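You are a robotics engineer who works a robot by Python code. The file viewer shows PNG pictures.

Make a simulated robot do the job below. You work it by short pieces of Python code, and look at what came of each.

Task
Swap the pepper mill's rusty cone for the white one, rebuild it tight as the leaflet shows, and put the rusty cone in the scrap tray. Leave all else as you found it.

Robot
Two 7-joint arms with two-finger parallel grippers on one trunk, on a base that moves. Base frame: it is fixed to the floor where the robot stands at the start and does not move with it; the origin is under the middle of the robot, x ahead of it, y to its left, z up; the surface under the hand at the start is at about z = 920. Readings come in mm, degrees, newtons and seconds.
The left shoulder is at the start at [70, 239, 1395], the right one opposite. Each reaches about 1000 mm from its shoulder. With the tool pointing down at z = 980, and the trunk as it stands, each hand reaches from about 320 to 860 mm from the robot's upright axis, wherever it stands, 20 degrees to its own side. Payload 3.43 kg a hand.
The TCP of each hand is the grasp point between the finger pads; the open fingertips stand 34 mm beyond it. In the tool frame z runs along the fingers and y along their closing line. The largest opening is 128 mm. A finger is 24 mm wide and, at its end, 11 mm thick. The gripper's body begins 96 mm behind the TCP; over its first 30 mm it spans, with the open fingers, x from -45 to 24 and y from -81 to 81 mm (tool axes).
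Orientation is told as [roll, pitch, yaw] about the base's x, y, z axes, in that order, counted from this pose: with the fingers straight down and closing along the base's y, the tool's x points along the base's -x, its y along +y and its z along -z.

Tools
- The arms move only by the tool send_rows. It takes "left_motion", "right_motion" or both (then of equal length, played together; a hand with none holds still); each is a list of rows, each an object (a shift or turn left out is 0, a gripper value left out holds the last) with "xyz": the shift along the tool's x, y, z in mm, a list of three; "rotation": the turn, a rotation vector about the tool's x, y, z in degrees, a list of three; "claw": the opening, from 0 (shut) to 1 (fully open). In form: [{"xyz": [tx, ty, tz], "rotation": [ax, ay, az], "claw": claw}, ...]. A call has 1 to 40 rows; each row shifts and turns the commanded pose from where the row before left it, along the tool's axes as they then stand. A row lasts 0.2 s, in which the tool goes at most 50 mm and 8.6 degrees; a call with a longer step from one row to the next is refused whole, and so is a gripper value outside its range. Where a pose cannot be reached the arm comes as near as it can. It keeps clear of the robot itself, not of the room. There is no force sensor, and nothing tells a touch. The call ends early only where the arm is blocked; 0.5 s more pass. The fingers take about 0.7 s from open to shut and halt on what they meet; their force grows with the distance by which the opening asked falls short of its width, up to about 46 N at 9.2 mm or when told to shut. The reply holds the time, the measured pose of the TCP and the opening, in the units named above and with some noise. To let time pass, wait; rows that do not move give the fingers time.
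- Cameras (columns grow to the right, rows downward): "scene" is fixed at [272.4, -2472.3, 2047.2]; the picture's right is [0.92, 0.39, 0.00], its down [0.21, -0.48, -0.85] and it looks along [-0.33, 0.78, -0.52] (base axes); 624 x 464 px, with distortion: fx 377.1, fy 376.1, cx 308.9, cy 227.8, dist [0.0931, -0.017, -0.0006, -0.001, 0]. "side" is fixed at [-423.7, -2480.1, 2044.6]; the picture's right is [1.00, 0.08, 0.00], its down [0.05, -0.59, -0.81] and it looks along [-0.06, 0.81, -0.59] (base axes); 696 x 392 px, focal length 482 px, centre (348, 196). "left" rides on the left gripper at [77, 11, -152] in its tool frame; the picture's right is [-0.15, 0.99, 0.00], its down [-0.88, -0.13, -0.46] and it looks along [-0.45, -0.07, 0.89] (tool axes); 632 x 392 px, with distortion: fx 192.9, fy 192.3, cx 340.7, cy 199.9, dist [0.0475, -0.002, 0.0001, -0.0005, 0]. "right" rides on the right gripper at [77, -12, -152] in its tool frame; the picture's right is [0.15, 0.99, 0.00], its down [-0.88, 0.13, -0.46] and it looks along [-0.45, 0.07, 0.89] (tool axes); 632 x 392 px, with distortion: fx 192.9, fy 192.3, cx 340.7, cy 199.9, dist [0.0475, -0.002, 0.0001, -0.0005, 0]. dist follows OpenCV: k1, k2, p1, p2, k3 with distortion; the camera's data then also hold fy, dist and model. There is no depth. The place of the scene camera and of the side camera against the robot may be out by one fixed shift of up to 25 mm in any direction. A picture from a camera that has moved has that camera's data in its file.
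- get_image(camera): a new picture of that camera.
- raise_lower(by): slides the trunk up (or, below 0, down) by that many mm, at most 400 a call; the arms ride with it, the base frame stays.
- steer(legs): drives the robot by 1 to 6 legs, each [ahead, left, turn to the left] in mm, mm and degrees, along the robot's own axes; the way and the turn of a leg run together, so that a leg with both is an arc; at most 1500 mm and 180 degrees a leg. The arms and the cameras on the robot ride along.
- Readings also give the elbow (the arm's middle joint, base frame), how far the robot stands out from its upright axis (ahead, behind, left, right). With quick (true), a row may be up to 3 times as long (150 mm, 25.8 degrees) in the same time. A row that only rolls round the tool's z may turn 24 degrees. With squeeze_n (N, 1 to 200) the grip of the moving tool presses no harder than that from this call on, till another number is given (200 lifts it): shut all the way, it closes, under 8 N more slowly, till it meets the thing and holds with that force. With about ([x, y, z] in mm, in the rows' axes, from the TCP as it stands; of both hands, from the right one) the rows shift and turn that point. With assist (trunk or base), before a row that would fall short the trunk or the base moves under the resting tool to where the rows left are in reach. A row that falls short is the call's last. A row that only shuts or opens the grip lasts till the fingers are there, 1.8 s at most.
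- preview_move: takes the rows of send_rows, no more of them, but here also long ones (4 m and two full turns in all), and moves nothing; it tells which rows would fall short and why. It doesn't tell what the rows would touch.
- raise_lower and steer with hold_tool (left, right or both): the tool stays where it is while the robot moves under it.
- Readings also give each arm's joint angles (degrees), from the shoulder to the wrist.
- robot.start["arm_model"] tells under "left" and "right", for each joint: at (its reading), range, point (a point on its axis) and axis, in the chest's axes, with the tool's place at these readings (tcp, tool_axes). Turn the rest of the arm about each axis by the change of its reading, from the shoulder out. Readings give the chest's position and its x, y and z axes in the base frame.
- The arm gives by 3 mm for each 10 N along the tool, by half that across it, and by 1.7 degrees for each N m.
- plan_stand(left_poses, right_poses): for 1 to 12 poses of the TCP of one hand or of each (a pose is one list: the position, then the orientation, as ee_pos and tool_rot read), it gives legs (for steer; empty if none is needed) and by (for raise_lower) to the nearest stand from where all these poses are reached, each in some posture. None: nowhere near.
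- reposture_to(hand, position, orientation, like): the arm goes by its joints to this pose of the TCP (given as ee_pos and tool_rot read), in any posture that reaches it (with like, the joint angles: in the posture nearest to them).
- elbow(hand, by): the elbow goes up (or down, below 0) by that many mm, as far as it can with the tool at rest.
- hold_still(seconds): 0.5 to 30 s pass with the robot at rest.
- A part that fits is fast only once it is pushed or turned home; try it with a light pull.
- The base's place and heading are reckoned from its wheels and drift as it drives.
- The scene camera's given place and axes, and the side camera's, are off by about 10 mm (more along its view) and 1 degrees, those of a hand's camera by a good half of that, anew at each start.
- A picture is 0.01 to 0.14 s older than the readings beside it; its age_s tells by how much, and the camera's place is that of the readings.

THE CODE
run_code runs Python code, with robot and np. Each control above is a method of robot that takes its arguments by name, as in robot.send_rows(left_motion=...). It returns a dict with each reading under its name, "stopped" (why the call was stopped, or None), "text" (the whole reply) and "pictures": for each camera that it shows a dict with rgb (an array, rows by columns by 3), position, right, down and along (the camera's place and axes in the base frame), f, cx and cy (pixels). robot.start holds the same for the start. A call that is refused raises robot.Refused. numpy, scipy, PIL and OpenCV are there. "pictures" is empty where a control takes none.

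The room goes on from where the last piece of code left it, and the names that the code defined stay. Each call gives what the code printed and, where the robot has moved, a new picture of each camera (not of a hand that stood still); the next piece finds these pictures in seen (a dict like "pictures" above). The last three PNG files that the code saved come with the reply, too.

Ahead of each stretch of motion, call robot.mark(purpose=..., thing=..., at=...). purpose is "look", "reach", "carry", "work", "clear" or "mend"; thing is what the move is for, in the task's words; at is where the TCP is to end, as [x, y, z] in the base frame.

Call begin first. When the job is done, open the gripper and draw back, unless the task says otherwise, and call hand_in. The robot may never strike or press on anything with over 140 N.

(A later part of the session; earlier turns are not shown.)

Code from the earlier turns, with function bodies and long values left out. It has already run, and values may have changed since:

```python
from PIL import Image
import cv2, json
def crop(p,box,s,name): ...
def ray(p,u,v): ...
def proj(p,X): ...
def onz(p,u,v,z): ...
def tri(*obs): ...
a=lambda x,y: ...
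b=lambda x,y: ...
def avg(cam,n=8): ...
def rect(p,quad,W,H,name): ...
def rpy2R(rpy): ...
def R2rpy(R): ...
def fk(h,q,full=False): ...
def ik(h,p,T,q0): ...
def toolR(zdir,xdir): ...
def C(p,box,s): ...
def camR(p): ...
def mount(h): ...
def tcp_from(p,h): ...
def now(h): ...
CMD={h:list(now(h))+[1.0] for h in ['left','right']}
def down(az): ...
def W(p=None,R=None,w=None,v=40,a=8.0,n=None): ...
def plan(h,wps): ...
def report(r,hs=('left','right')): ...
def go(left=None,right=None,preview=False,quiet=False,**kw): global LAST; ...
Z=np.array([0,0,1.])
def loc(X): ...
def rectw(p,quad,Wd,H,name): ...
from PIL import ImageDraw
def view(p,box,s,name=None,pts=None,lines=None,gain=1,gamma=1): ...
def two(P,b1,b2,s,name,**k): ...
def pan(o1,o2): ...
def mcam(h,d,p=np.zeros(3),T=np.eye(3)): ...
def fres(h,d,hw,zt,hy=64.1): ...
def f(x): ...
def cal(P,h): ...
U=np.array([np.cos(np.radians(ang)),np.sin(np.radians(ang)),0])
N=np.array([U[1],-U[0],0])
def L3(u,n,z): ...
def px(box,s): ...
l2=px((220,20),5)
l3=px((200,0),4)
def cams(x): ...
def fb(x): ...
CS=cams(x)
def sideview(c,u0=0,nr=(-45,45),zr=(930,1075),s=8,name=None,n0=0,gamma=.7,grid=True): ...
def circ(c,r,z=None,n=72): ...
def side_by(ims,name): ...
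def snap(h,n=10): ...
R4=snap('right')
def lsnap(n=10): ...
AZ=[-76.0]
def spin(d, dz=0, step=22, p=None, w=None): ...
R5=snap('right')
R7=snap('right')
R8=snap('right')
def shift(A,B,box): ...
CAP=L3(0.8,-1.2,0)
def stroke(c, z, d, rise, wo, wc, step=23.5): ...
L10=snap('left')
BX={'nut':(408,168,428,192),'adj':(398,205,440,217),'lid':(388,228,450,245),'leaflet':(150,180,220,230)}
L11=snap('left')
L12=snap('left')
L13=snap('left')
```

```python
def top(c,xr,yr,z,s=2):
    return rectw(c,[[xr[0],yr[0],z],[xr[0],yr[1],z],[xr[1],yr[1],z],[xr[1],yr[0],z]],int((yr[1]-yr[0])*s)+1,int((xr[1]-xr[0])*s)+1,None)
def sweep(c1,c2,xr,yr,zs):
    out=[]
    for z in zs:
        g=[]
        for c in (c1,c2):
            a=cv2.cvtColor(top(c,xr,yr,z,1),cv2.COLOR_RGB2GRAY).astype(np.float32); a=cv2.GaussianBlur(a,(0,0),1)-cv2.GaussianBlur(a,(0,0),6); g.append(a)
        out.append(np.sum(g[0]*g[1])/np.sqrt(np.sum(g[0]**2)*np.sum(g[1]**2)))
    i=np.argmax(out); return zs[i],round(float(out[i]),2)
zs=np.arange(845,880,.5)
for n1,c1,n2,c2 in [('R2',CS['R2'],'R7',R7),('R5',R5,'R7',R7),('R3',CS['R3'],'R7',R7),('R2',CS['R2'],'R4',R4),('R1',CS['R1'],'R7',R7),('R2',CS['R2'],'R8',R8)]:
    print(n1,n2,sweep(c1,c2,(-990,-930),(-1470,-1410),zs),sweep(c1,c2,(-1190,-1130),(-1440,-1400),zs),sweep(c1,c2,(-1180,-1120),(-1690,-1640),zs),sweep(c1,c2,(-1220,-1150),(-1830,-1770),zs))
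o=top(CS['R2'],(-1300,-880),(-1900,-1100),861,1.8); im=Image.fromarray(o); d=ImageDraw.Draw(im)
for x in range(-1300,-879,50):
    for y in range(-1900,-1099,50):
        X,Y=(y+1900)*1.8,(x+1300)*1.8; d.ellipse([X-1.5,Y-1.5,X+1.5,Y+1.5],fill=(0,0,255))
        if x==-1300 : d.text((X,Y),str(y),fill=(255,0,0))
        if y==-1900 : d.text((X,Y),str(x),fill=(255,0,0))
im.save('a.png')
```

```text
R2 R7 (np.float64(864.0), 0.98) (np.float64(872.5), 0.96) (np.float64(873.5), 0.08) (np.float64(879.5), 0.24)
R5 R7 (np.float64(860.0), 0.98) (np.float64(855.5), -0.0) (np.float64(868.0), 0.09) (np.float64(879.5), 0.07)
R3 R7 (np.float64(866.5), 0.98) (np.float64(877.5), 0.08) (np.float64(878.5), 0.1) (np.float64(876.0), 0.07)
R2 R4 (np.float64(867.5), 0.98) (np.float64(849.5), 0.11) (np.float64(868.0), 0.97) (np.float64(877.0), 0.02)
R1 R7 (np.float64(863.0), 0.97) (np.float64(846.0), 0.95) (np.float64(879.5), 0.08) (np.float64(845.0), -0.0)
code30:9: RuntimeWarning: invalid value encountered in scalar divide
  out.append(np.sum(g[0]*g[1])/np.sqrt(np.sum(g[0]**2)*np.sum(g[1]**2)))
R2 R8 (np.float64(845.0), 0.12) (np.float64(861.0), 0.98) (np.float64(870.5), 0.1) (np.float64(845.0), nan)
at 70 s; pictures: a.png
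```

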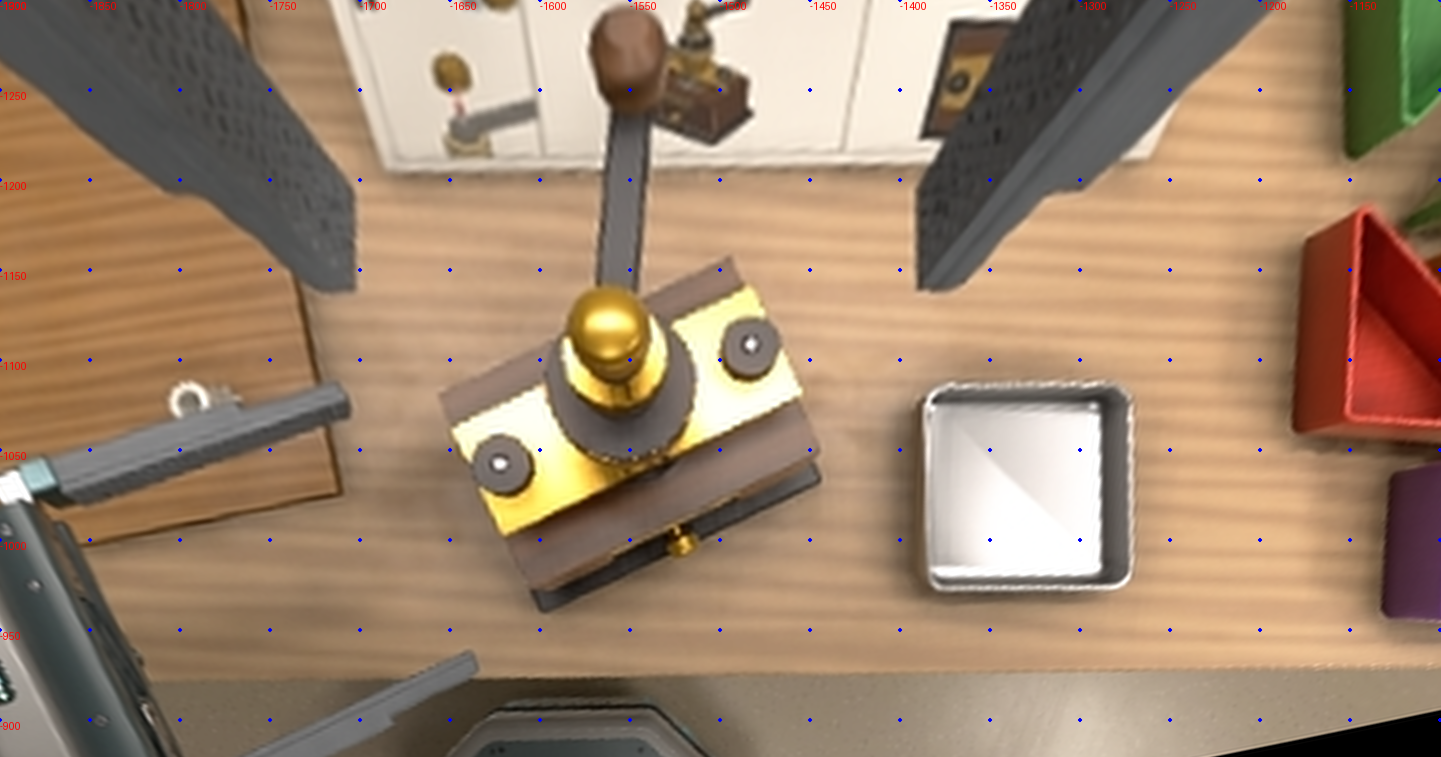

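```python
def onplane(c,uv,p0,nrm):
    o,d=ray(c,*uv); return o+d*((p0-o)@nrm)/(d@nrm)
for c,uv in [(CS['L3'],l3(385,1058)),(CS['L3'],l3(858,1005)),(CS['L2'],l2(440,936)),(CS['L2'],l2(860,888))]: print(loc(onplane(c,uv,L3(-83.5,0,0),U)))
robot.mark(purpose="carry",thing="cap nut",at=[-1040,-1225,897])
r=go(None,[W(CMD['right'][0]+6*Z,v=3),W(CMD['right'][0]+26*Z,v=10)])
R14=snap('right'); L14=snap('left')
side_by([view(R14,(290,110,400,230),7),view(L14,(375,125,465,250),8,gamma=.7)],'a.png')
```

```text
[-83.5  -58.18 862.64]
[-83.5   58.41 864.25]
[-83.5  -58.08 864.1 ]
[-83.5   57.66 864.  ]
t 71.3 stopped None {"right joints allow a turn about the tool's z of": [330.0, -10.0]} 
right cam-tcp [-1050.38 -1548.18  1112.07] read [-1050.8, -1545.6, 1112.7] err [-0.59 -1.6  -1.13] rot [-0.06 -0.13 -0.12] w 23.2 q [96.8, 33.2, -106.2, 117.7, 89.2, -76.3, -160.9]
at 71 s; pictures: scene, right, side, a.png
```

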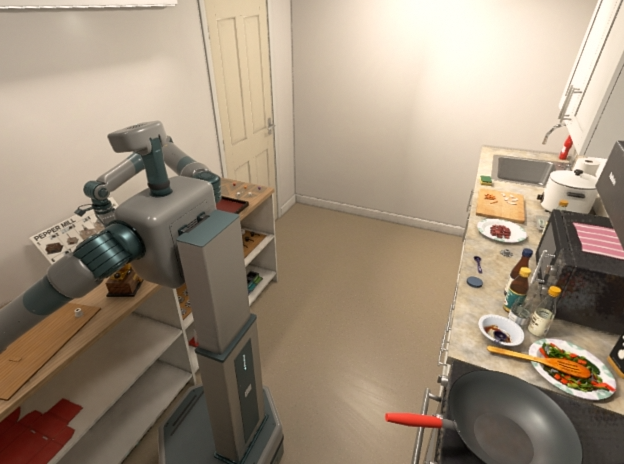

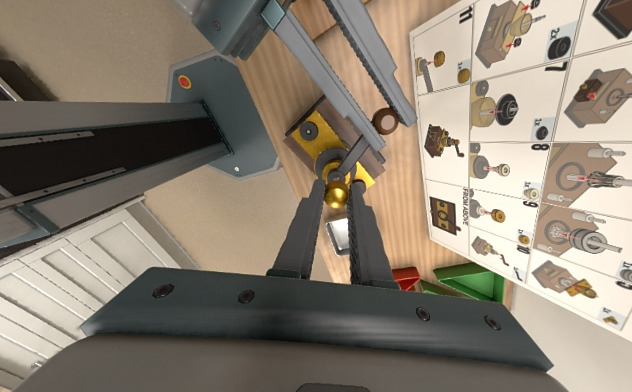

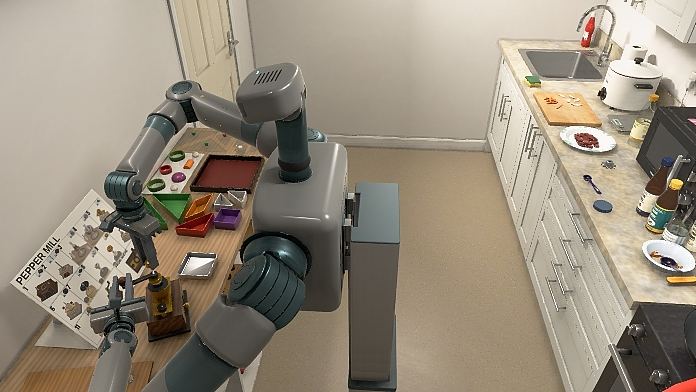

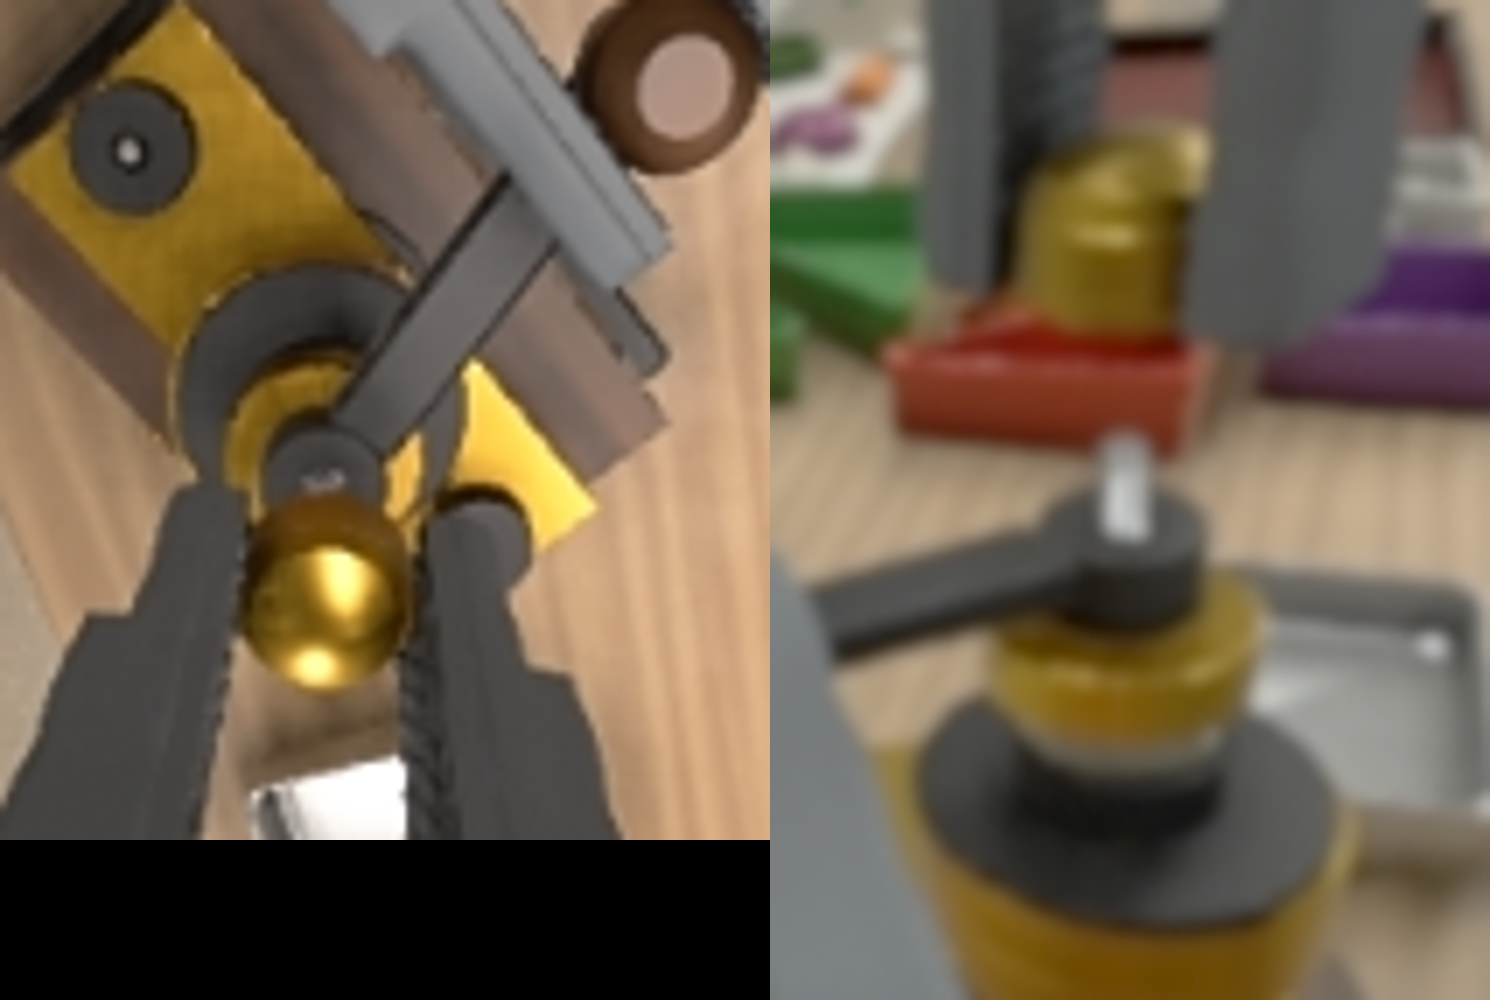

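```python
SH=863.5
RL0=toolR(U,Z)
PK={'cap':np.array([-1045,-1225,0.])}
pk=PK['cap']
rw=[W([-1048,-1440,1100],down(222),v=40),W(pk+Z*1000,down(186),v=48),W(pk+Z*925,down(180),v=38),W(pk+Z*904,v=11),W(pk+Z*898.3,v=3)]
AZ[0]=180
ap=L3(-18,-0.8,1018)
lw=[W(w=42),W(L3(-80,-80,1062),v=22),W(L3(-82,-1,1020),RL0,w=54,v=25),W(ap,v=16)]
go(lw,rw,preview=True)
r=go(lw,rw)
R15=snap('right'); L15=snap('left')
side_by([view(R15,(270,110,410,250),6),view(L15,(280,110,410,250),6,gamma=.7)],'a.png')
```

```text
14 every row is in reach
t 75.1 stopped None {"left joints allow a turn about the tool's z of": [310.0, -120.0], "right joints allow a turn about the tool's z of": [310.0, -40.0]} 
left cam-tcp [-1039.98 -1564.95  1020.62] read [-1039.6, -1563.7, 1018.9] err [ 1.42 -1.54  2.62] rot [0.15 0.13 0.19] w 53.9 q [28.0, 27.9, -70.8, 105.3, 93.0, 2.8, 122.1]
right cam-tcp [-1044.93 -1225.27   897.26] read [-1045.8, -1225.5, 898.3] err [ 0.07 -0.27 -1.04] rot [-0.12 -0.06 -0.04] w 23.2 q [78.6, 63.1, -117.3, 100.5, 75.9, -54.5, -135.5]
at 75 s; pictures: scene, right, left, side, a.png
```

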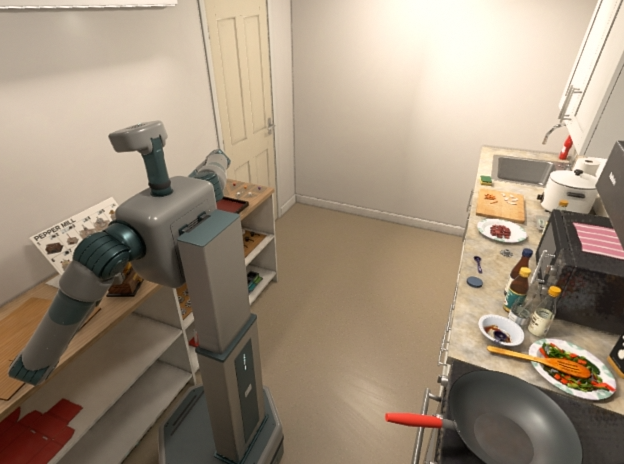

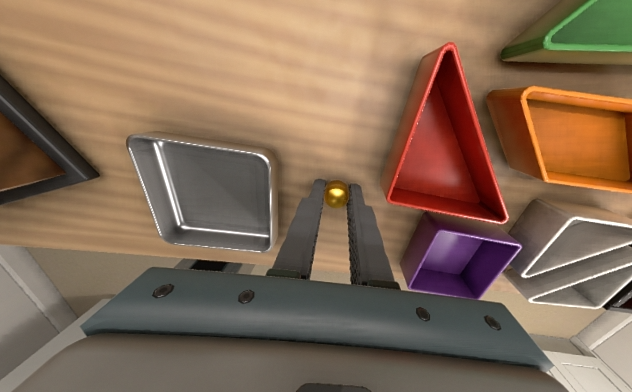

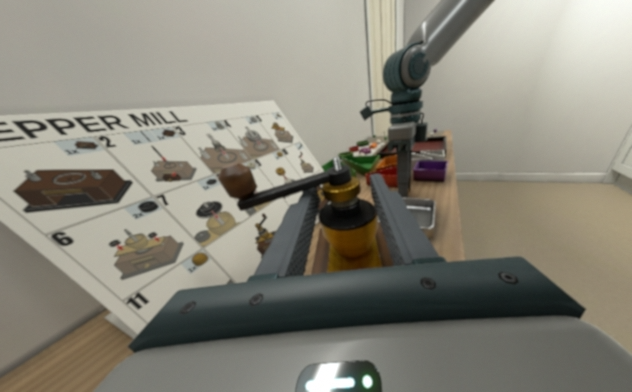

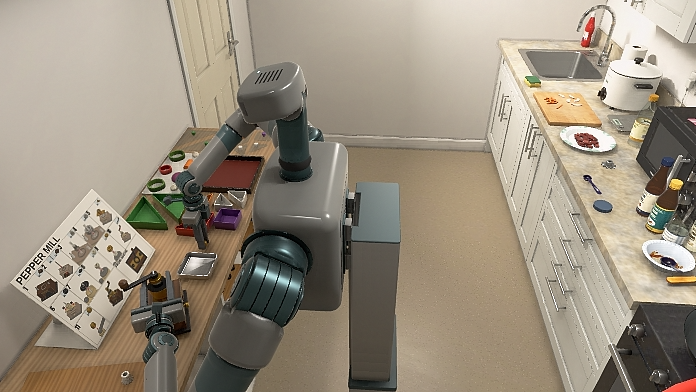

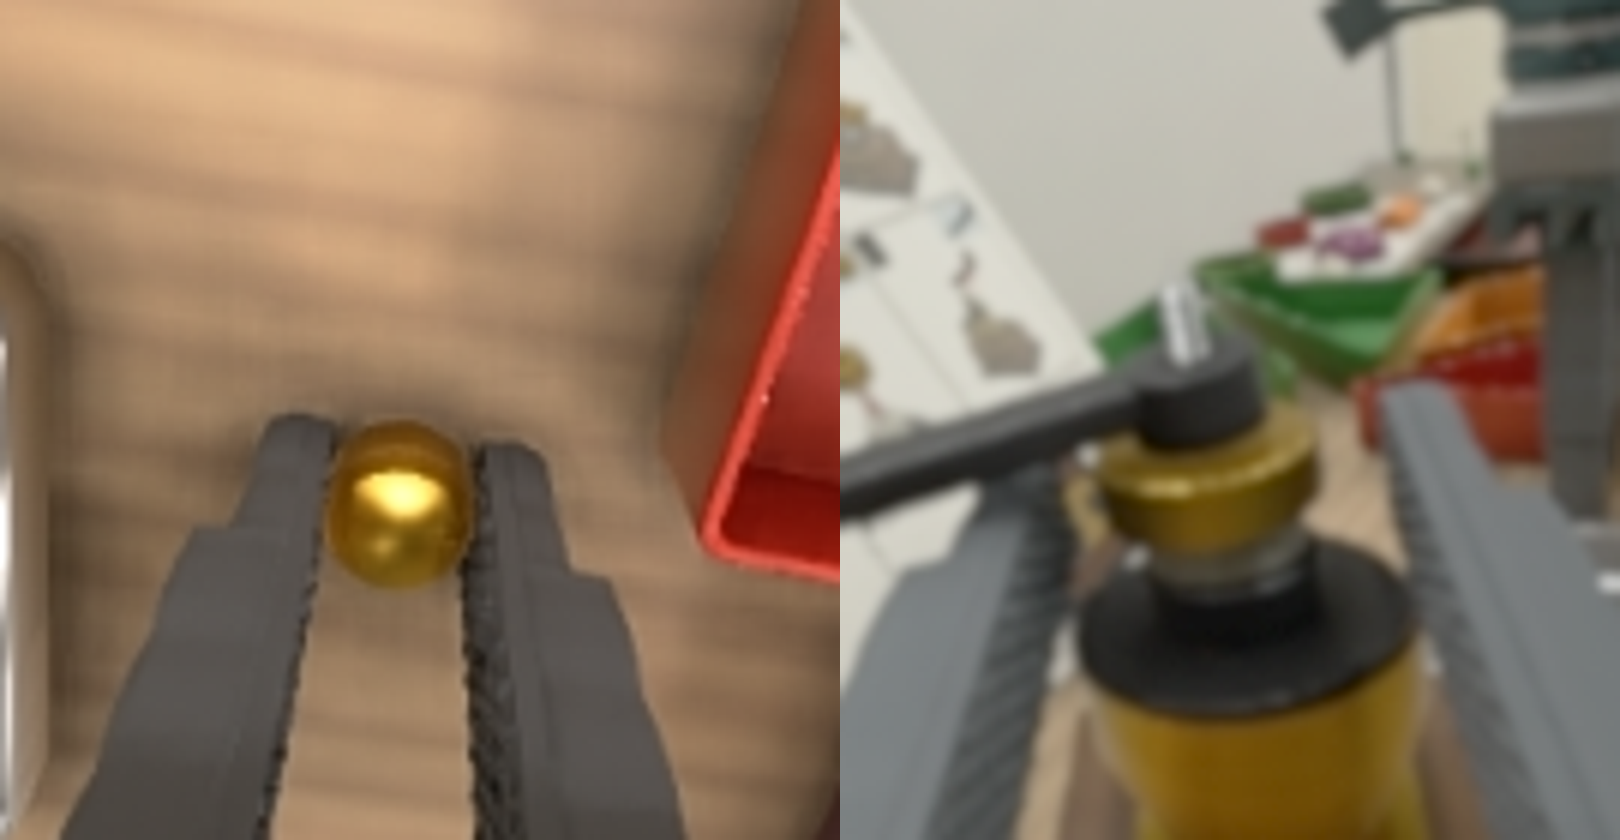

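```python
zs=np.arange(850,876,.5)
for n,c in [('R2',CS['R2']),('R5',R5),('R7',R7),('R4',R4),('R1',CS['R1'])]:
    print(n,sweep(R15,c,(-1150,-1095),(-1440,-1400),zs),sweep(R15,c,(-1150,-1100),(-1300,-1220),zs),sweep(R15,c,(-1020,-940),(-1430,-1400),zs))
p,T=L15['tcp'],L15['T']; print(loc(p))
sideview(L15,zr=(985,1065),name='a.png');
```

```text
R2 (np.float64(875.0), 0.25) (np.float64(864.5), 0.94) (np.float64(864.0), 0.33)
R5 (np.float64(863.0), 0.07) (np.float64(862.5), 0.94) (np.float64(863.0), 0.3)
R7 (np.float64(857.5), 0.44) (np.float64(850.0), nan) (np.float64(864.0), 0.31)
R4 (np.float64(857.5), 0.14) (np.float64(863.5), 0.93) (np.float64(862.0), 0.13)
R1 (np.float64(858.0), 0.23) (np.float64(865.5), 0.92) (np.float64(862.0), 0.25)
[ -19.52    0.26 1019.76]
at 75 s; pictures: a.png
```

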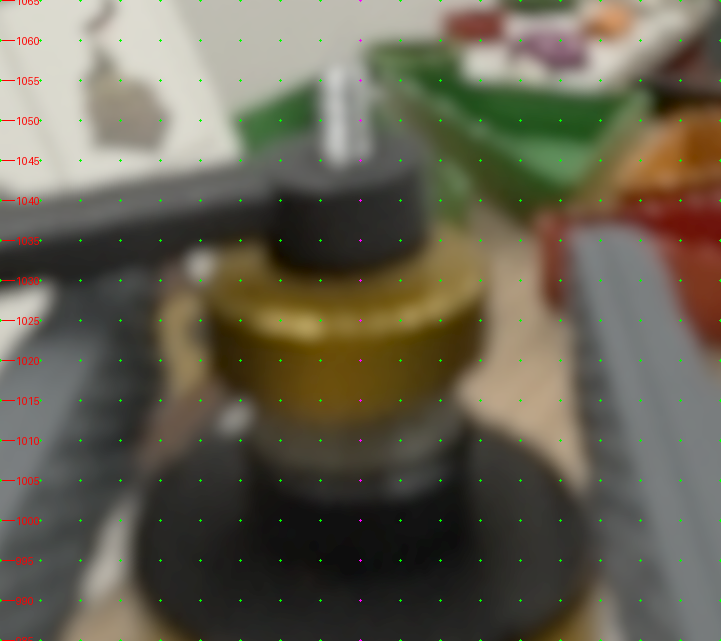

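```python
AX=L3(0.3,-1.2,0)
def ring(az,z,r=80): return AX+r*np.array([np.cos(np.radians(az)),np.sin(np.radians(az)),0])+Z*z
robot.mark(purpose="clear",thing="cap nut",at=[-1045,-1225,950])
r=go([W(CMD['left'][0]-1.3*N-1.3*Z,w=40,n=2)],[W(w=40),W(pk+Z*950,v=26)],quiet=True)
RP={'cap':snap('right')}
robot.mark(purpose="reach",thing="adjusting nut and crank",at=ring(252,1087).round().tolist())
r=go([W(w=20),W(n=1)],[W([-1048,-1380,1118],w=20,v=48),W(ring(252,1124),w=0,v=45),W(ring(252,1087),v=14)])
R16=snap('right'); L16=snap('left')
side_by([view(R16,(220,90,420,250),5),view(L16,(200,110,410,250),5,gamma=.7)],'a.png')
view(RP['cap'],(290,110,390,200),6,'b.png',lines=[circ(pk,12.4,SH),circ(pk,12.4,SH+13)]);
```

```text
t 80.6 stopped None {"left joints allow a turn about the tool's z of": [360.0, -120.0], "right joints allow a turn about the tool's z of": [260.0, -70.0]} 
left cam-tcp [-1041.79 -1565.76  1018.54] read [-1041.4, -1566.7, 1018.6] err [ 0.79 -1.8   1.84] rot [ 0.21 -0.18  0.03] w 34.7 q [26.9, 27.6, -69.0, 105.3, 98.4, 1.2, 116.4]
right cam-tcp [-1072.56 -1624.1   1085.74] read [-1073.7, -1621.2, 1085.2] err [ 1.74 -0.98 -1.26] rot [-0.3   0.15 -0.23] w 0.0 q [92.8, 22.5, -105.0, 108.1, 87.8, -75.7, -93.1]
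at 81 s; pictures: scene, right, left, side, b.png
```

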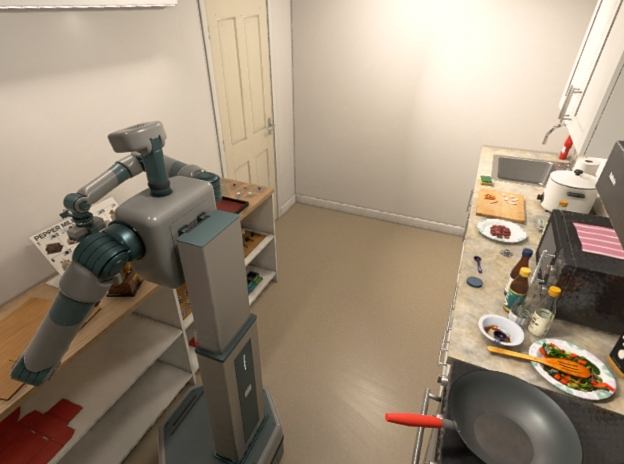

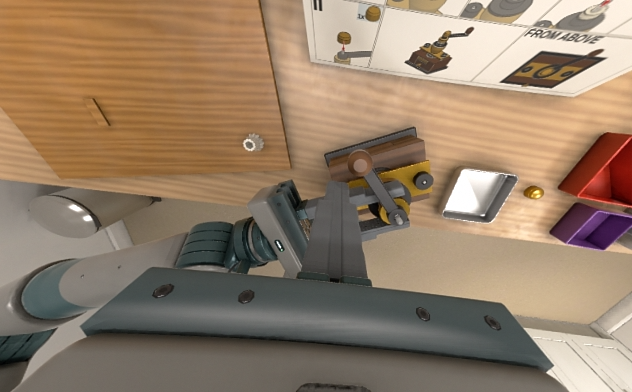

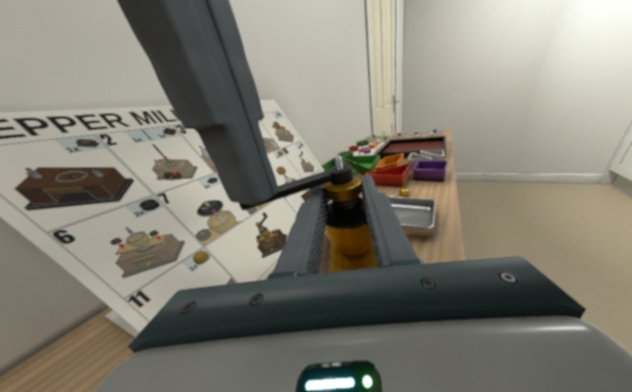

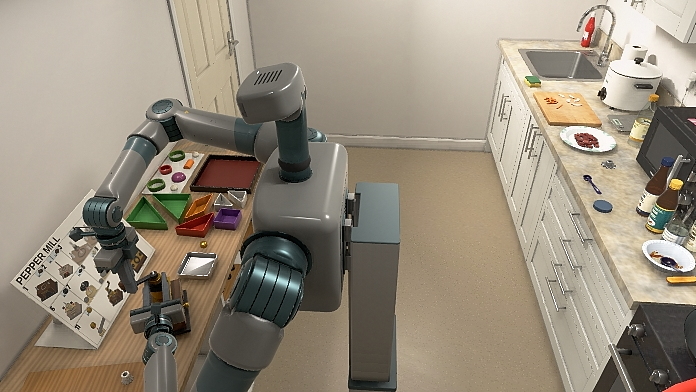

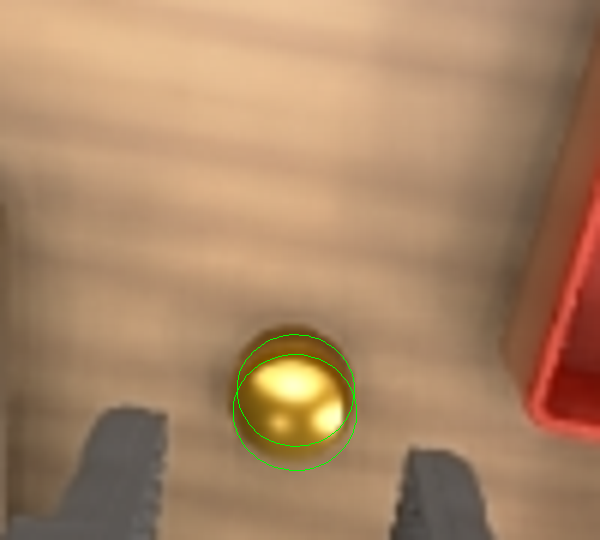

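```python
PA=[252.0]
def crank(d,z0,z1,step=15):
    n=int(np.ceil(abs(d)/step)); a0=PA[0]; PA[0]+=d
    return [W(ring(a0+d*(i+1)/n,z0+(z1-z0)*(i+1)/n),v=50) for i in range(n)]
robot.mark(purpose="work",thing="adjusting nut",at=ring(60,1087).round().tolist())
r=go(None,crank(-60,1087,1087,7.5)+crank(-132,1087,1087,15))
R17=snap('right'); L17=snap('left')
side_by([view(R17,(200,90,400,250),5),view(L17,(270,110,480,250),5,gamma=.7)],'a.png')
print(r['left_ee_pos'],r['left_tool_rot'],r['left_gripper_width'])
```

```text
t 85.2 stopped None {"right joints allow a turn about the tool's z of": [270.0, -70.0]} 
right cam-tcp [-1008.61 -1478.54  1086.19] read [-1010.1, -1479.1, 1086.3] err [ 0.97 -0.79 -0.81] rot [-0.14  0.13 -0.2 ] w 0.0 q [94.6, 43.8, -108.6, 127.1, 82.9, -75.5, -94.9]
[-1040.2, -1565.5, 1019.2] [-139.3, 89.8, 156.1] 34.7
at 85 s; pictures: scene, right, left, side
```

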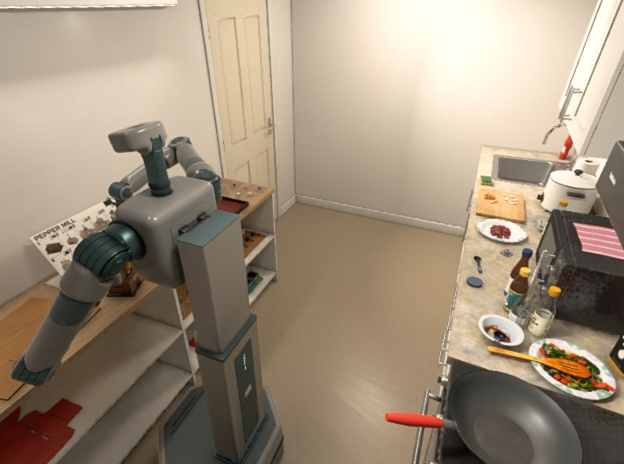

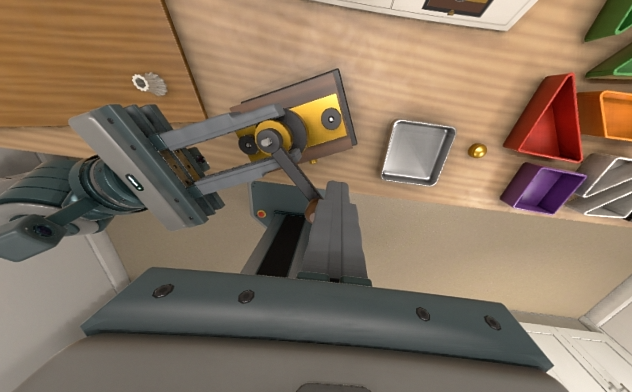

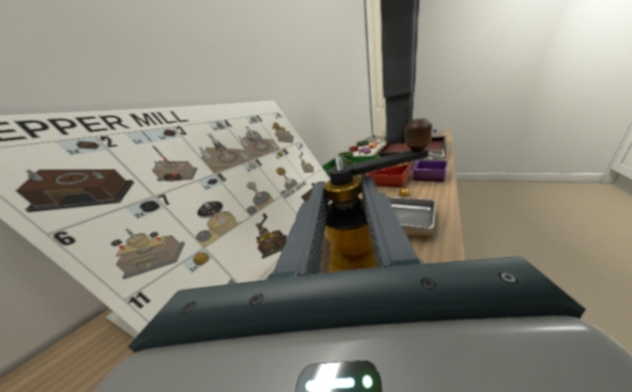

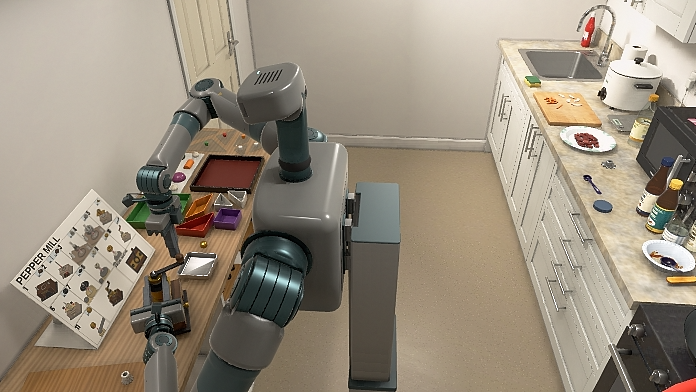

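```python
r=go([W(CMD['left'][0]+3.0*Z,n=36)],crank(-720,1087,1088,20))
R18=snap('right'); L18=snap('left')
side_by([view(L17,(300,130,440,260),6,gamma=.6),view(L18,(300,130,440,260),6,gamma=.6)],'a.png')
BX={'tip':(333,155,345,170),'adj':(330,183,360,197),'lid':(332,212,366,228),'leaflet':(120,230,190,270)}
for nm,bx in BX.items(): print(nm,shift(L17,L18,bx))
```

```text
t 92.9 stopped None {"left joints allow a turn about the tool's z of": [310.0, -120.0], "right joints allow a turn about the tool's z of": [270.0, -70.0]} 
left cam-tcp [-1040.73 -1565.99  1021.45] read [-1041.0, -1565.0, 1022.2] err [ 1.85 -2.03  1.75] rot [ 0.06  0.01 -0.02] w 34.7 q [29.1, 28.4, -71.7, 105.9, 101.7, 3.4, 114.3]
right cam-tcp [-1012.18 -1479.89  1086.22] read [-1011.1, -1478.5, 1086.6] err [-2.59 -2.14 -1.78] rot [-0.04  0.21  0.16] w 0.0 q [92.6, 44.0, -105.9, 126.8, 82.6, -77.6, -95.6]
tip (array([0.27, 1.34]), 0.946)
adj (array([-0.08,  0.33]), 0.97)
lid (array([0.62, 3.2 ]), 0.961)
leaflet (array([1.4 , 1.85]), 0.997)
at 93 s; pictures: scene, left, side, a.png
```

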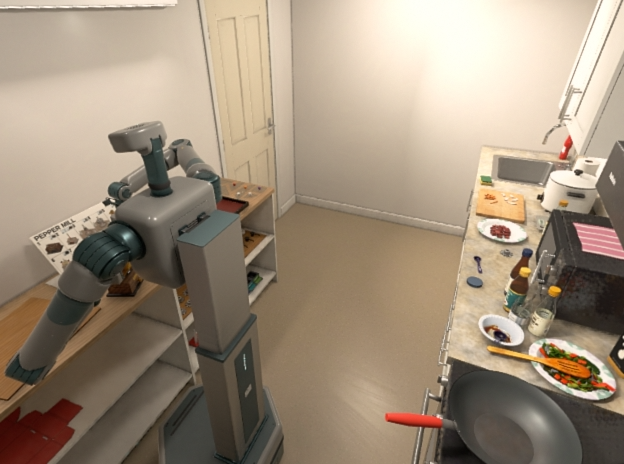

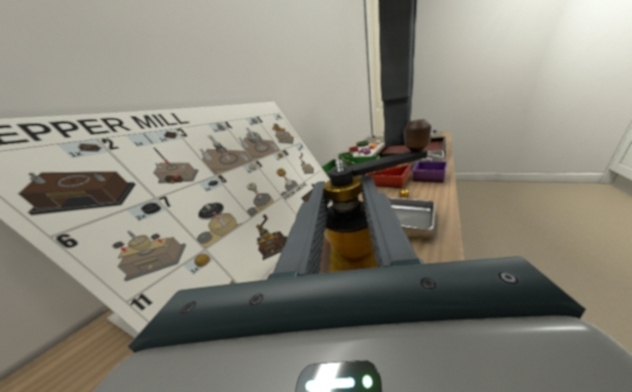

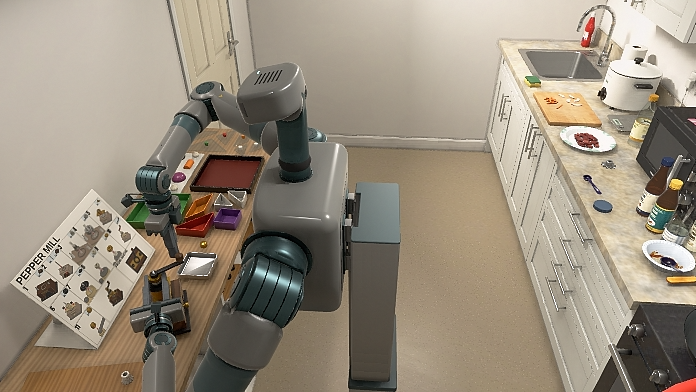

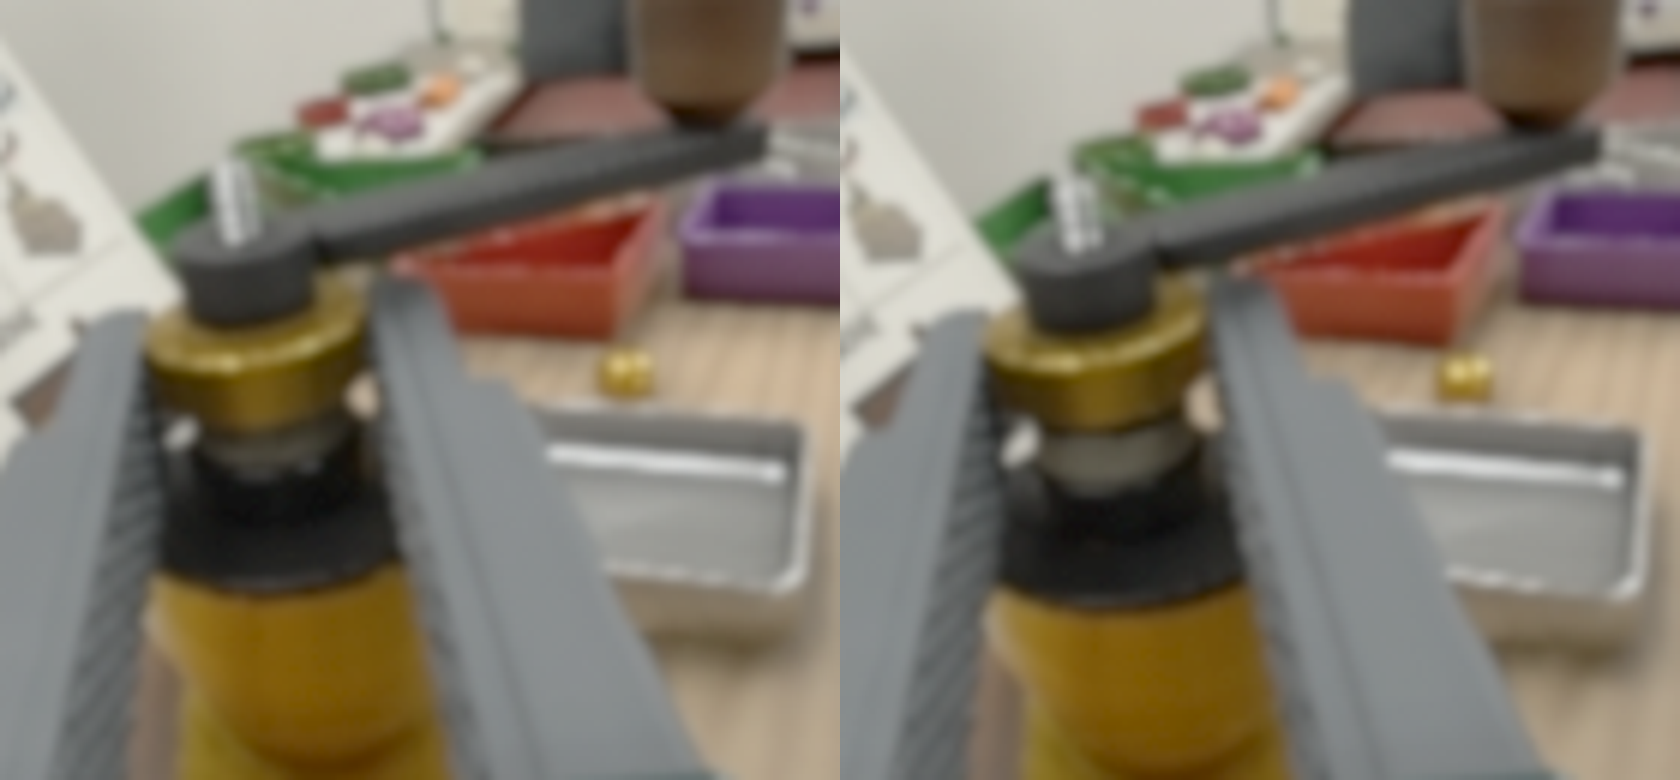

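```python
r=go([W(CMD['left'][0]+2.2*Z,n=24),W(CMD['left'][0]+4.2*Z,n=6)],crank(-587,1088,1091,20))
R19=snap('right'); L19=snap('left')
side_by([view(L18,(290,130,400,260),7,gamma=.6),view(L19,(290,130,400,260),7,gamma=.6)],'a.png')
view(R19,(250,110,420,270),6,'b.png')
for nm,bx in BX.items(): print(nm,shift(L18,L19,bx))
```

```text
t 100.4 stopped None {"left joints allow a turn about the tool's z of": [310.0, -120.0], "right joints allow a turn about the tool's z of": [280.0, -60.0]} 
left cam-tcp [-1040.74 -1565.17  1026.15] read [-1041.3, -1564.6, 1026.2] err [ 1.83 -1.21  2.25] rot [ 0.09 -0.05  0.15] w 35.1 q [31.7, 28.9, -75.2, 106.5, 104.5, 6.4, 113.2]
right cam-tcp [-1124.74 -1564.47  1089.65] read [-1125.8, -1564.9, 1090.2] err [ 2.8   0.56 -1.35] rot [-0.05 -0.04  0.27] w 0.0 q [90.6, 28.9, -101.3, 102.1, 88.0, -79.0, -105.5]
tip (array([0.85, 2.39]), 0.669)
adj (array([ 3.05, -4.15]), 0.349)
lid (array([6.32, 5.58]), 0.644)
leaflet (array([1.05, 2.13]), 0.997)
at 100 s; pictures: scene, right, left, side, a.png, b.png
```

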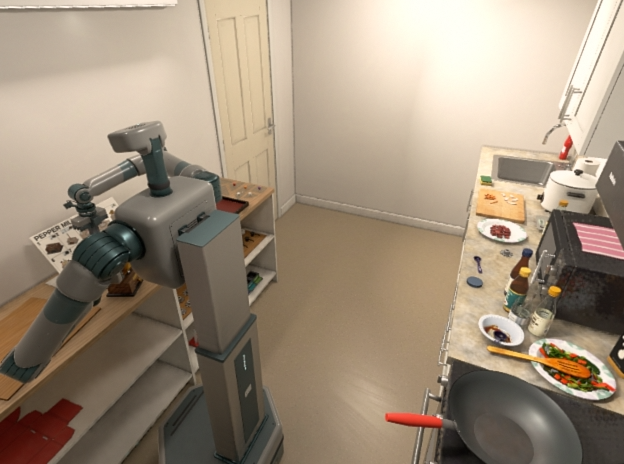

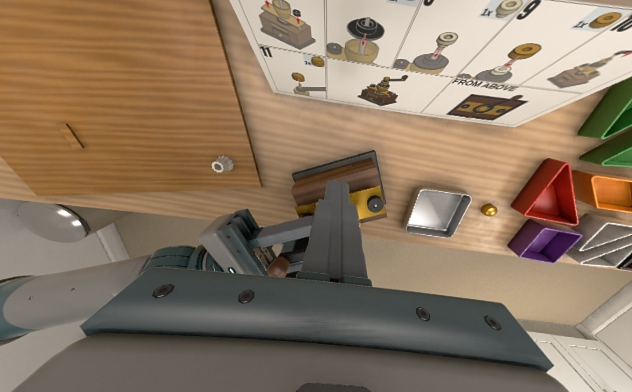

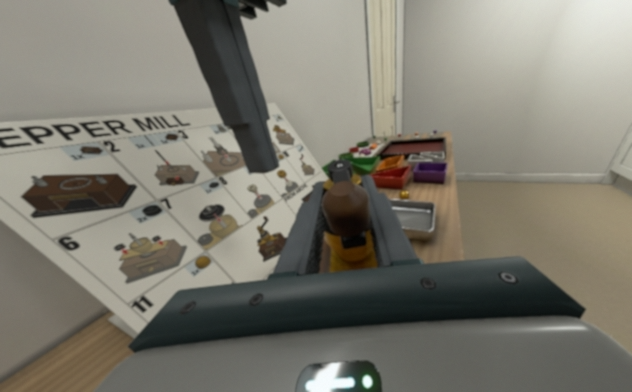

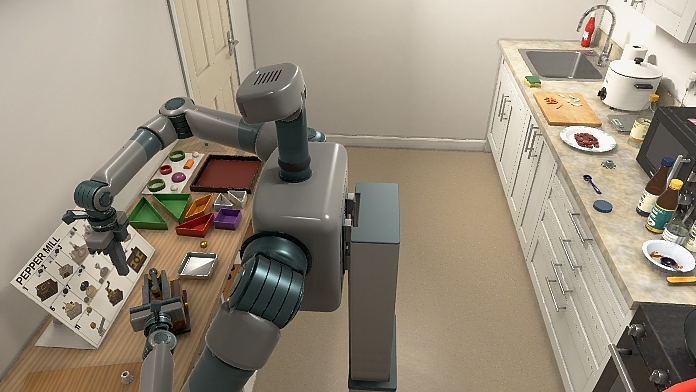

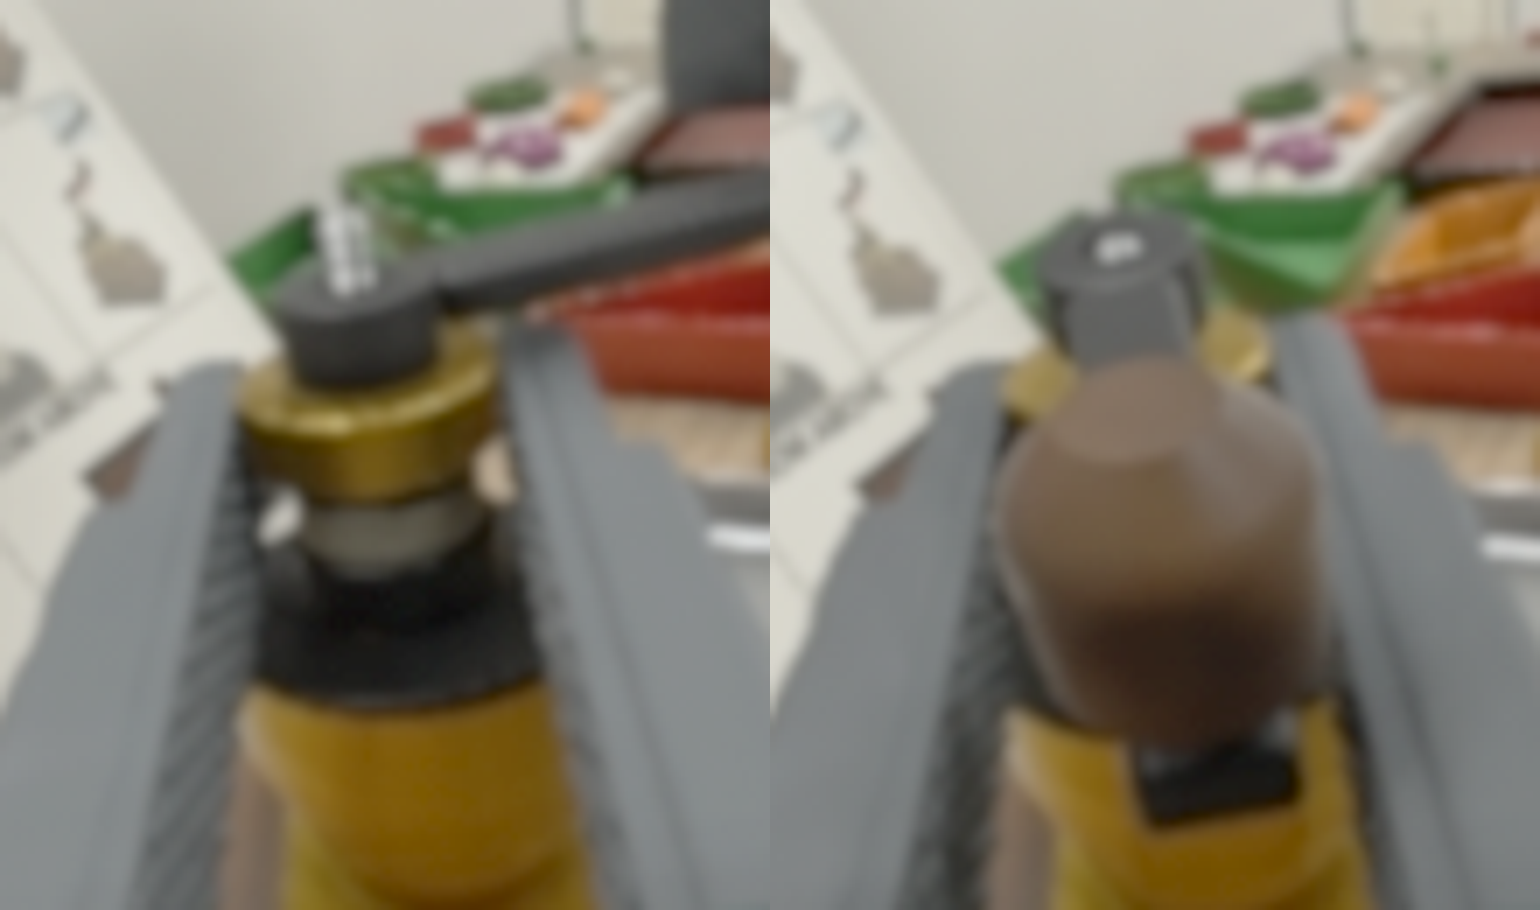

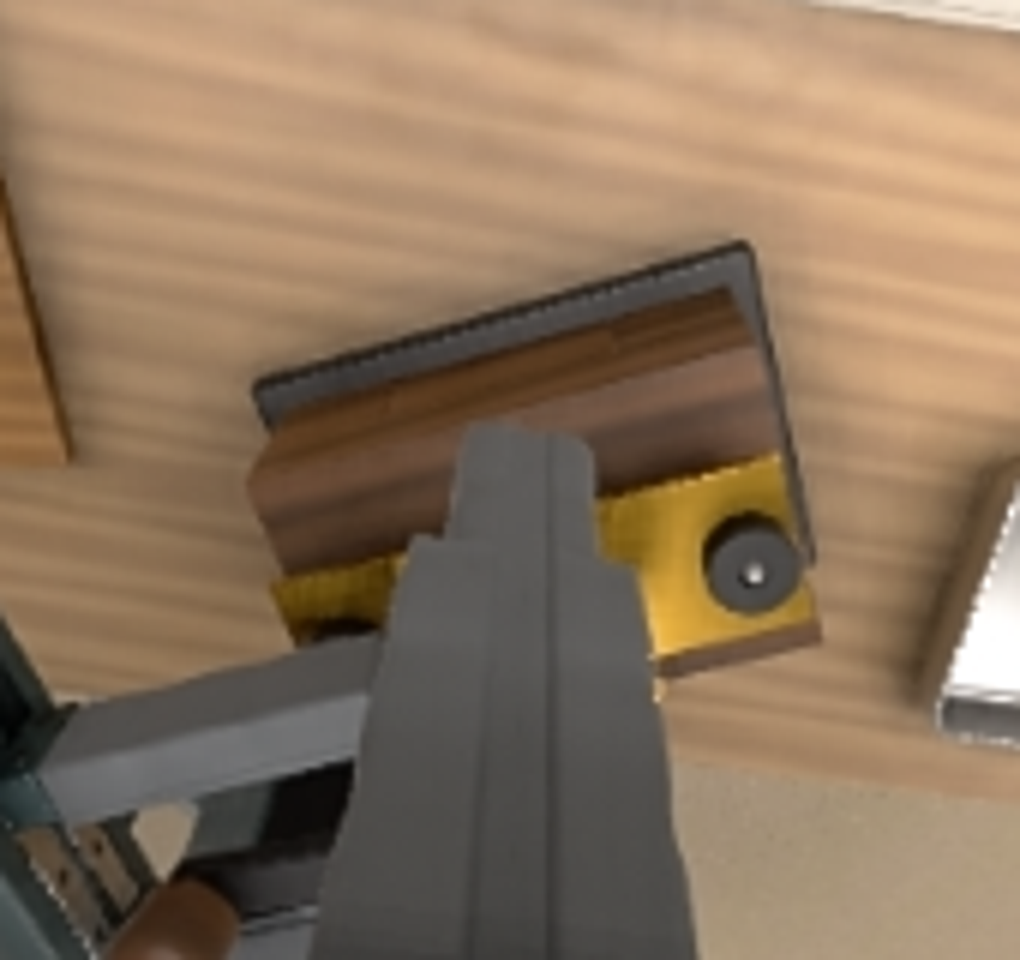

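```python
As=avg('side',12); Ac=avg('scene',12)
side_by([view(As,(115,240,205,345),10,gamma=.7),view(R19,(230,200,330,300),10,gamma=.7)],'a.png')
view(L19,(305,145,395,260),11,'b.png',gamma=.6)
print(loc(L19['position']),loc(L19['tcp']))
```

```text
[-168.72    7.73 1105.48] [ -19.5    -1.09 1026.17]
at 100 s; pictures: a.png, b.png
```

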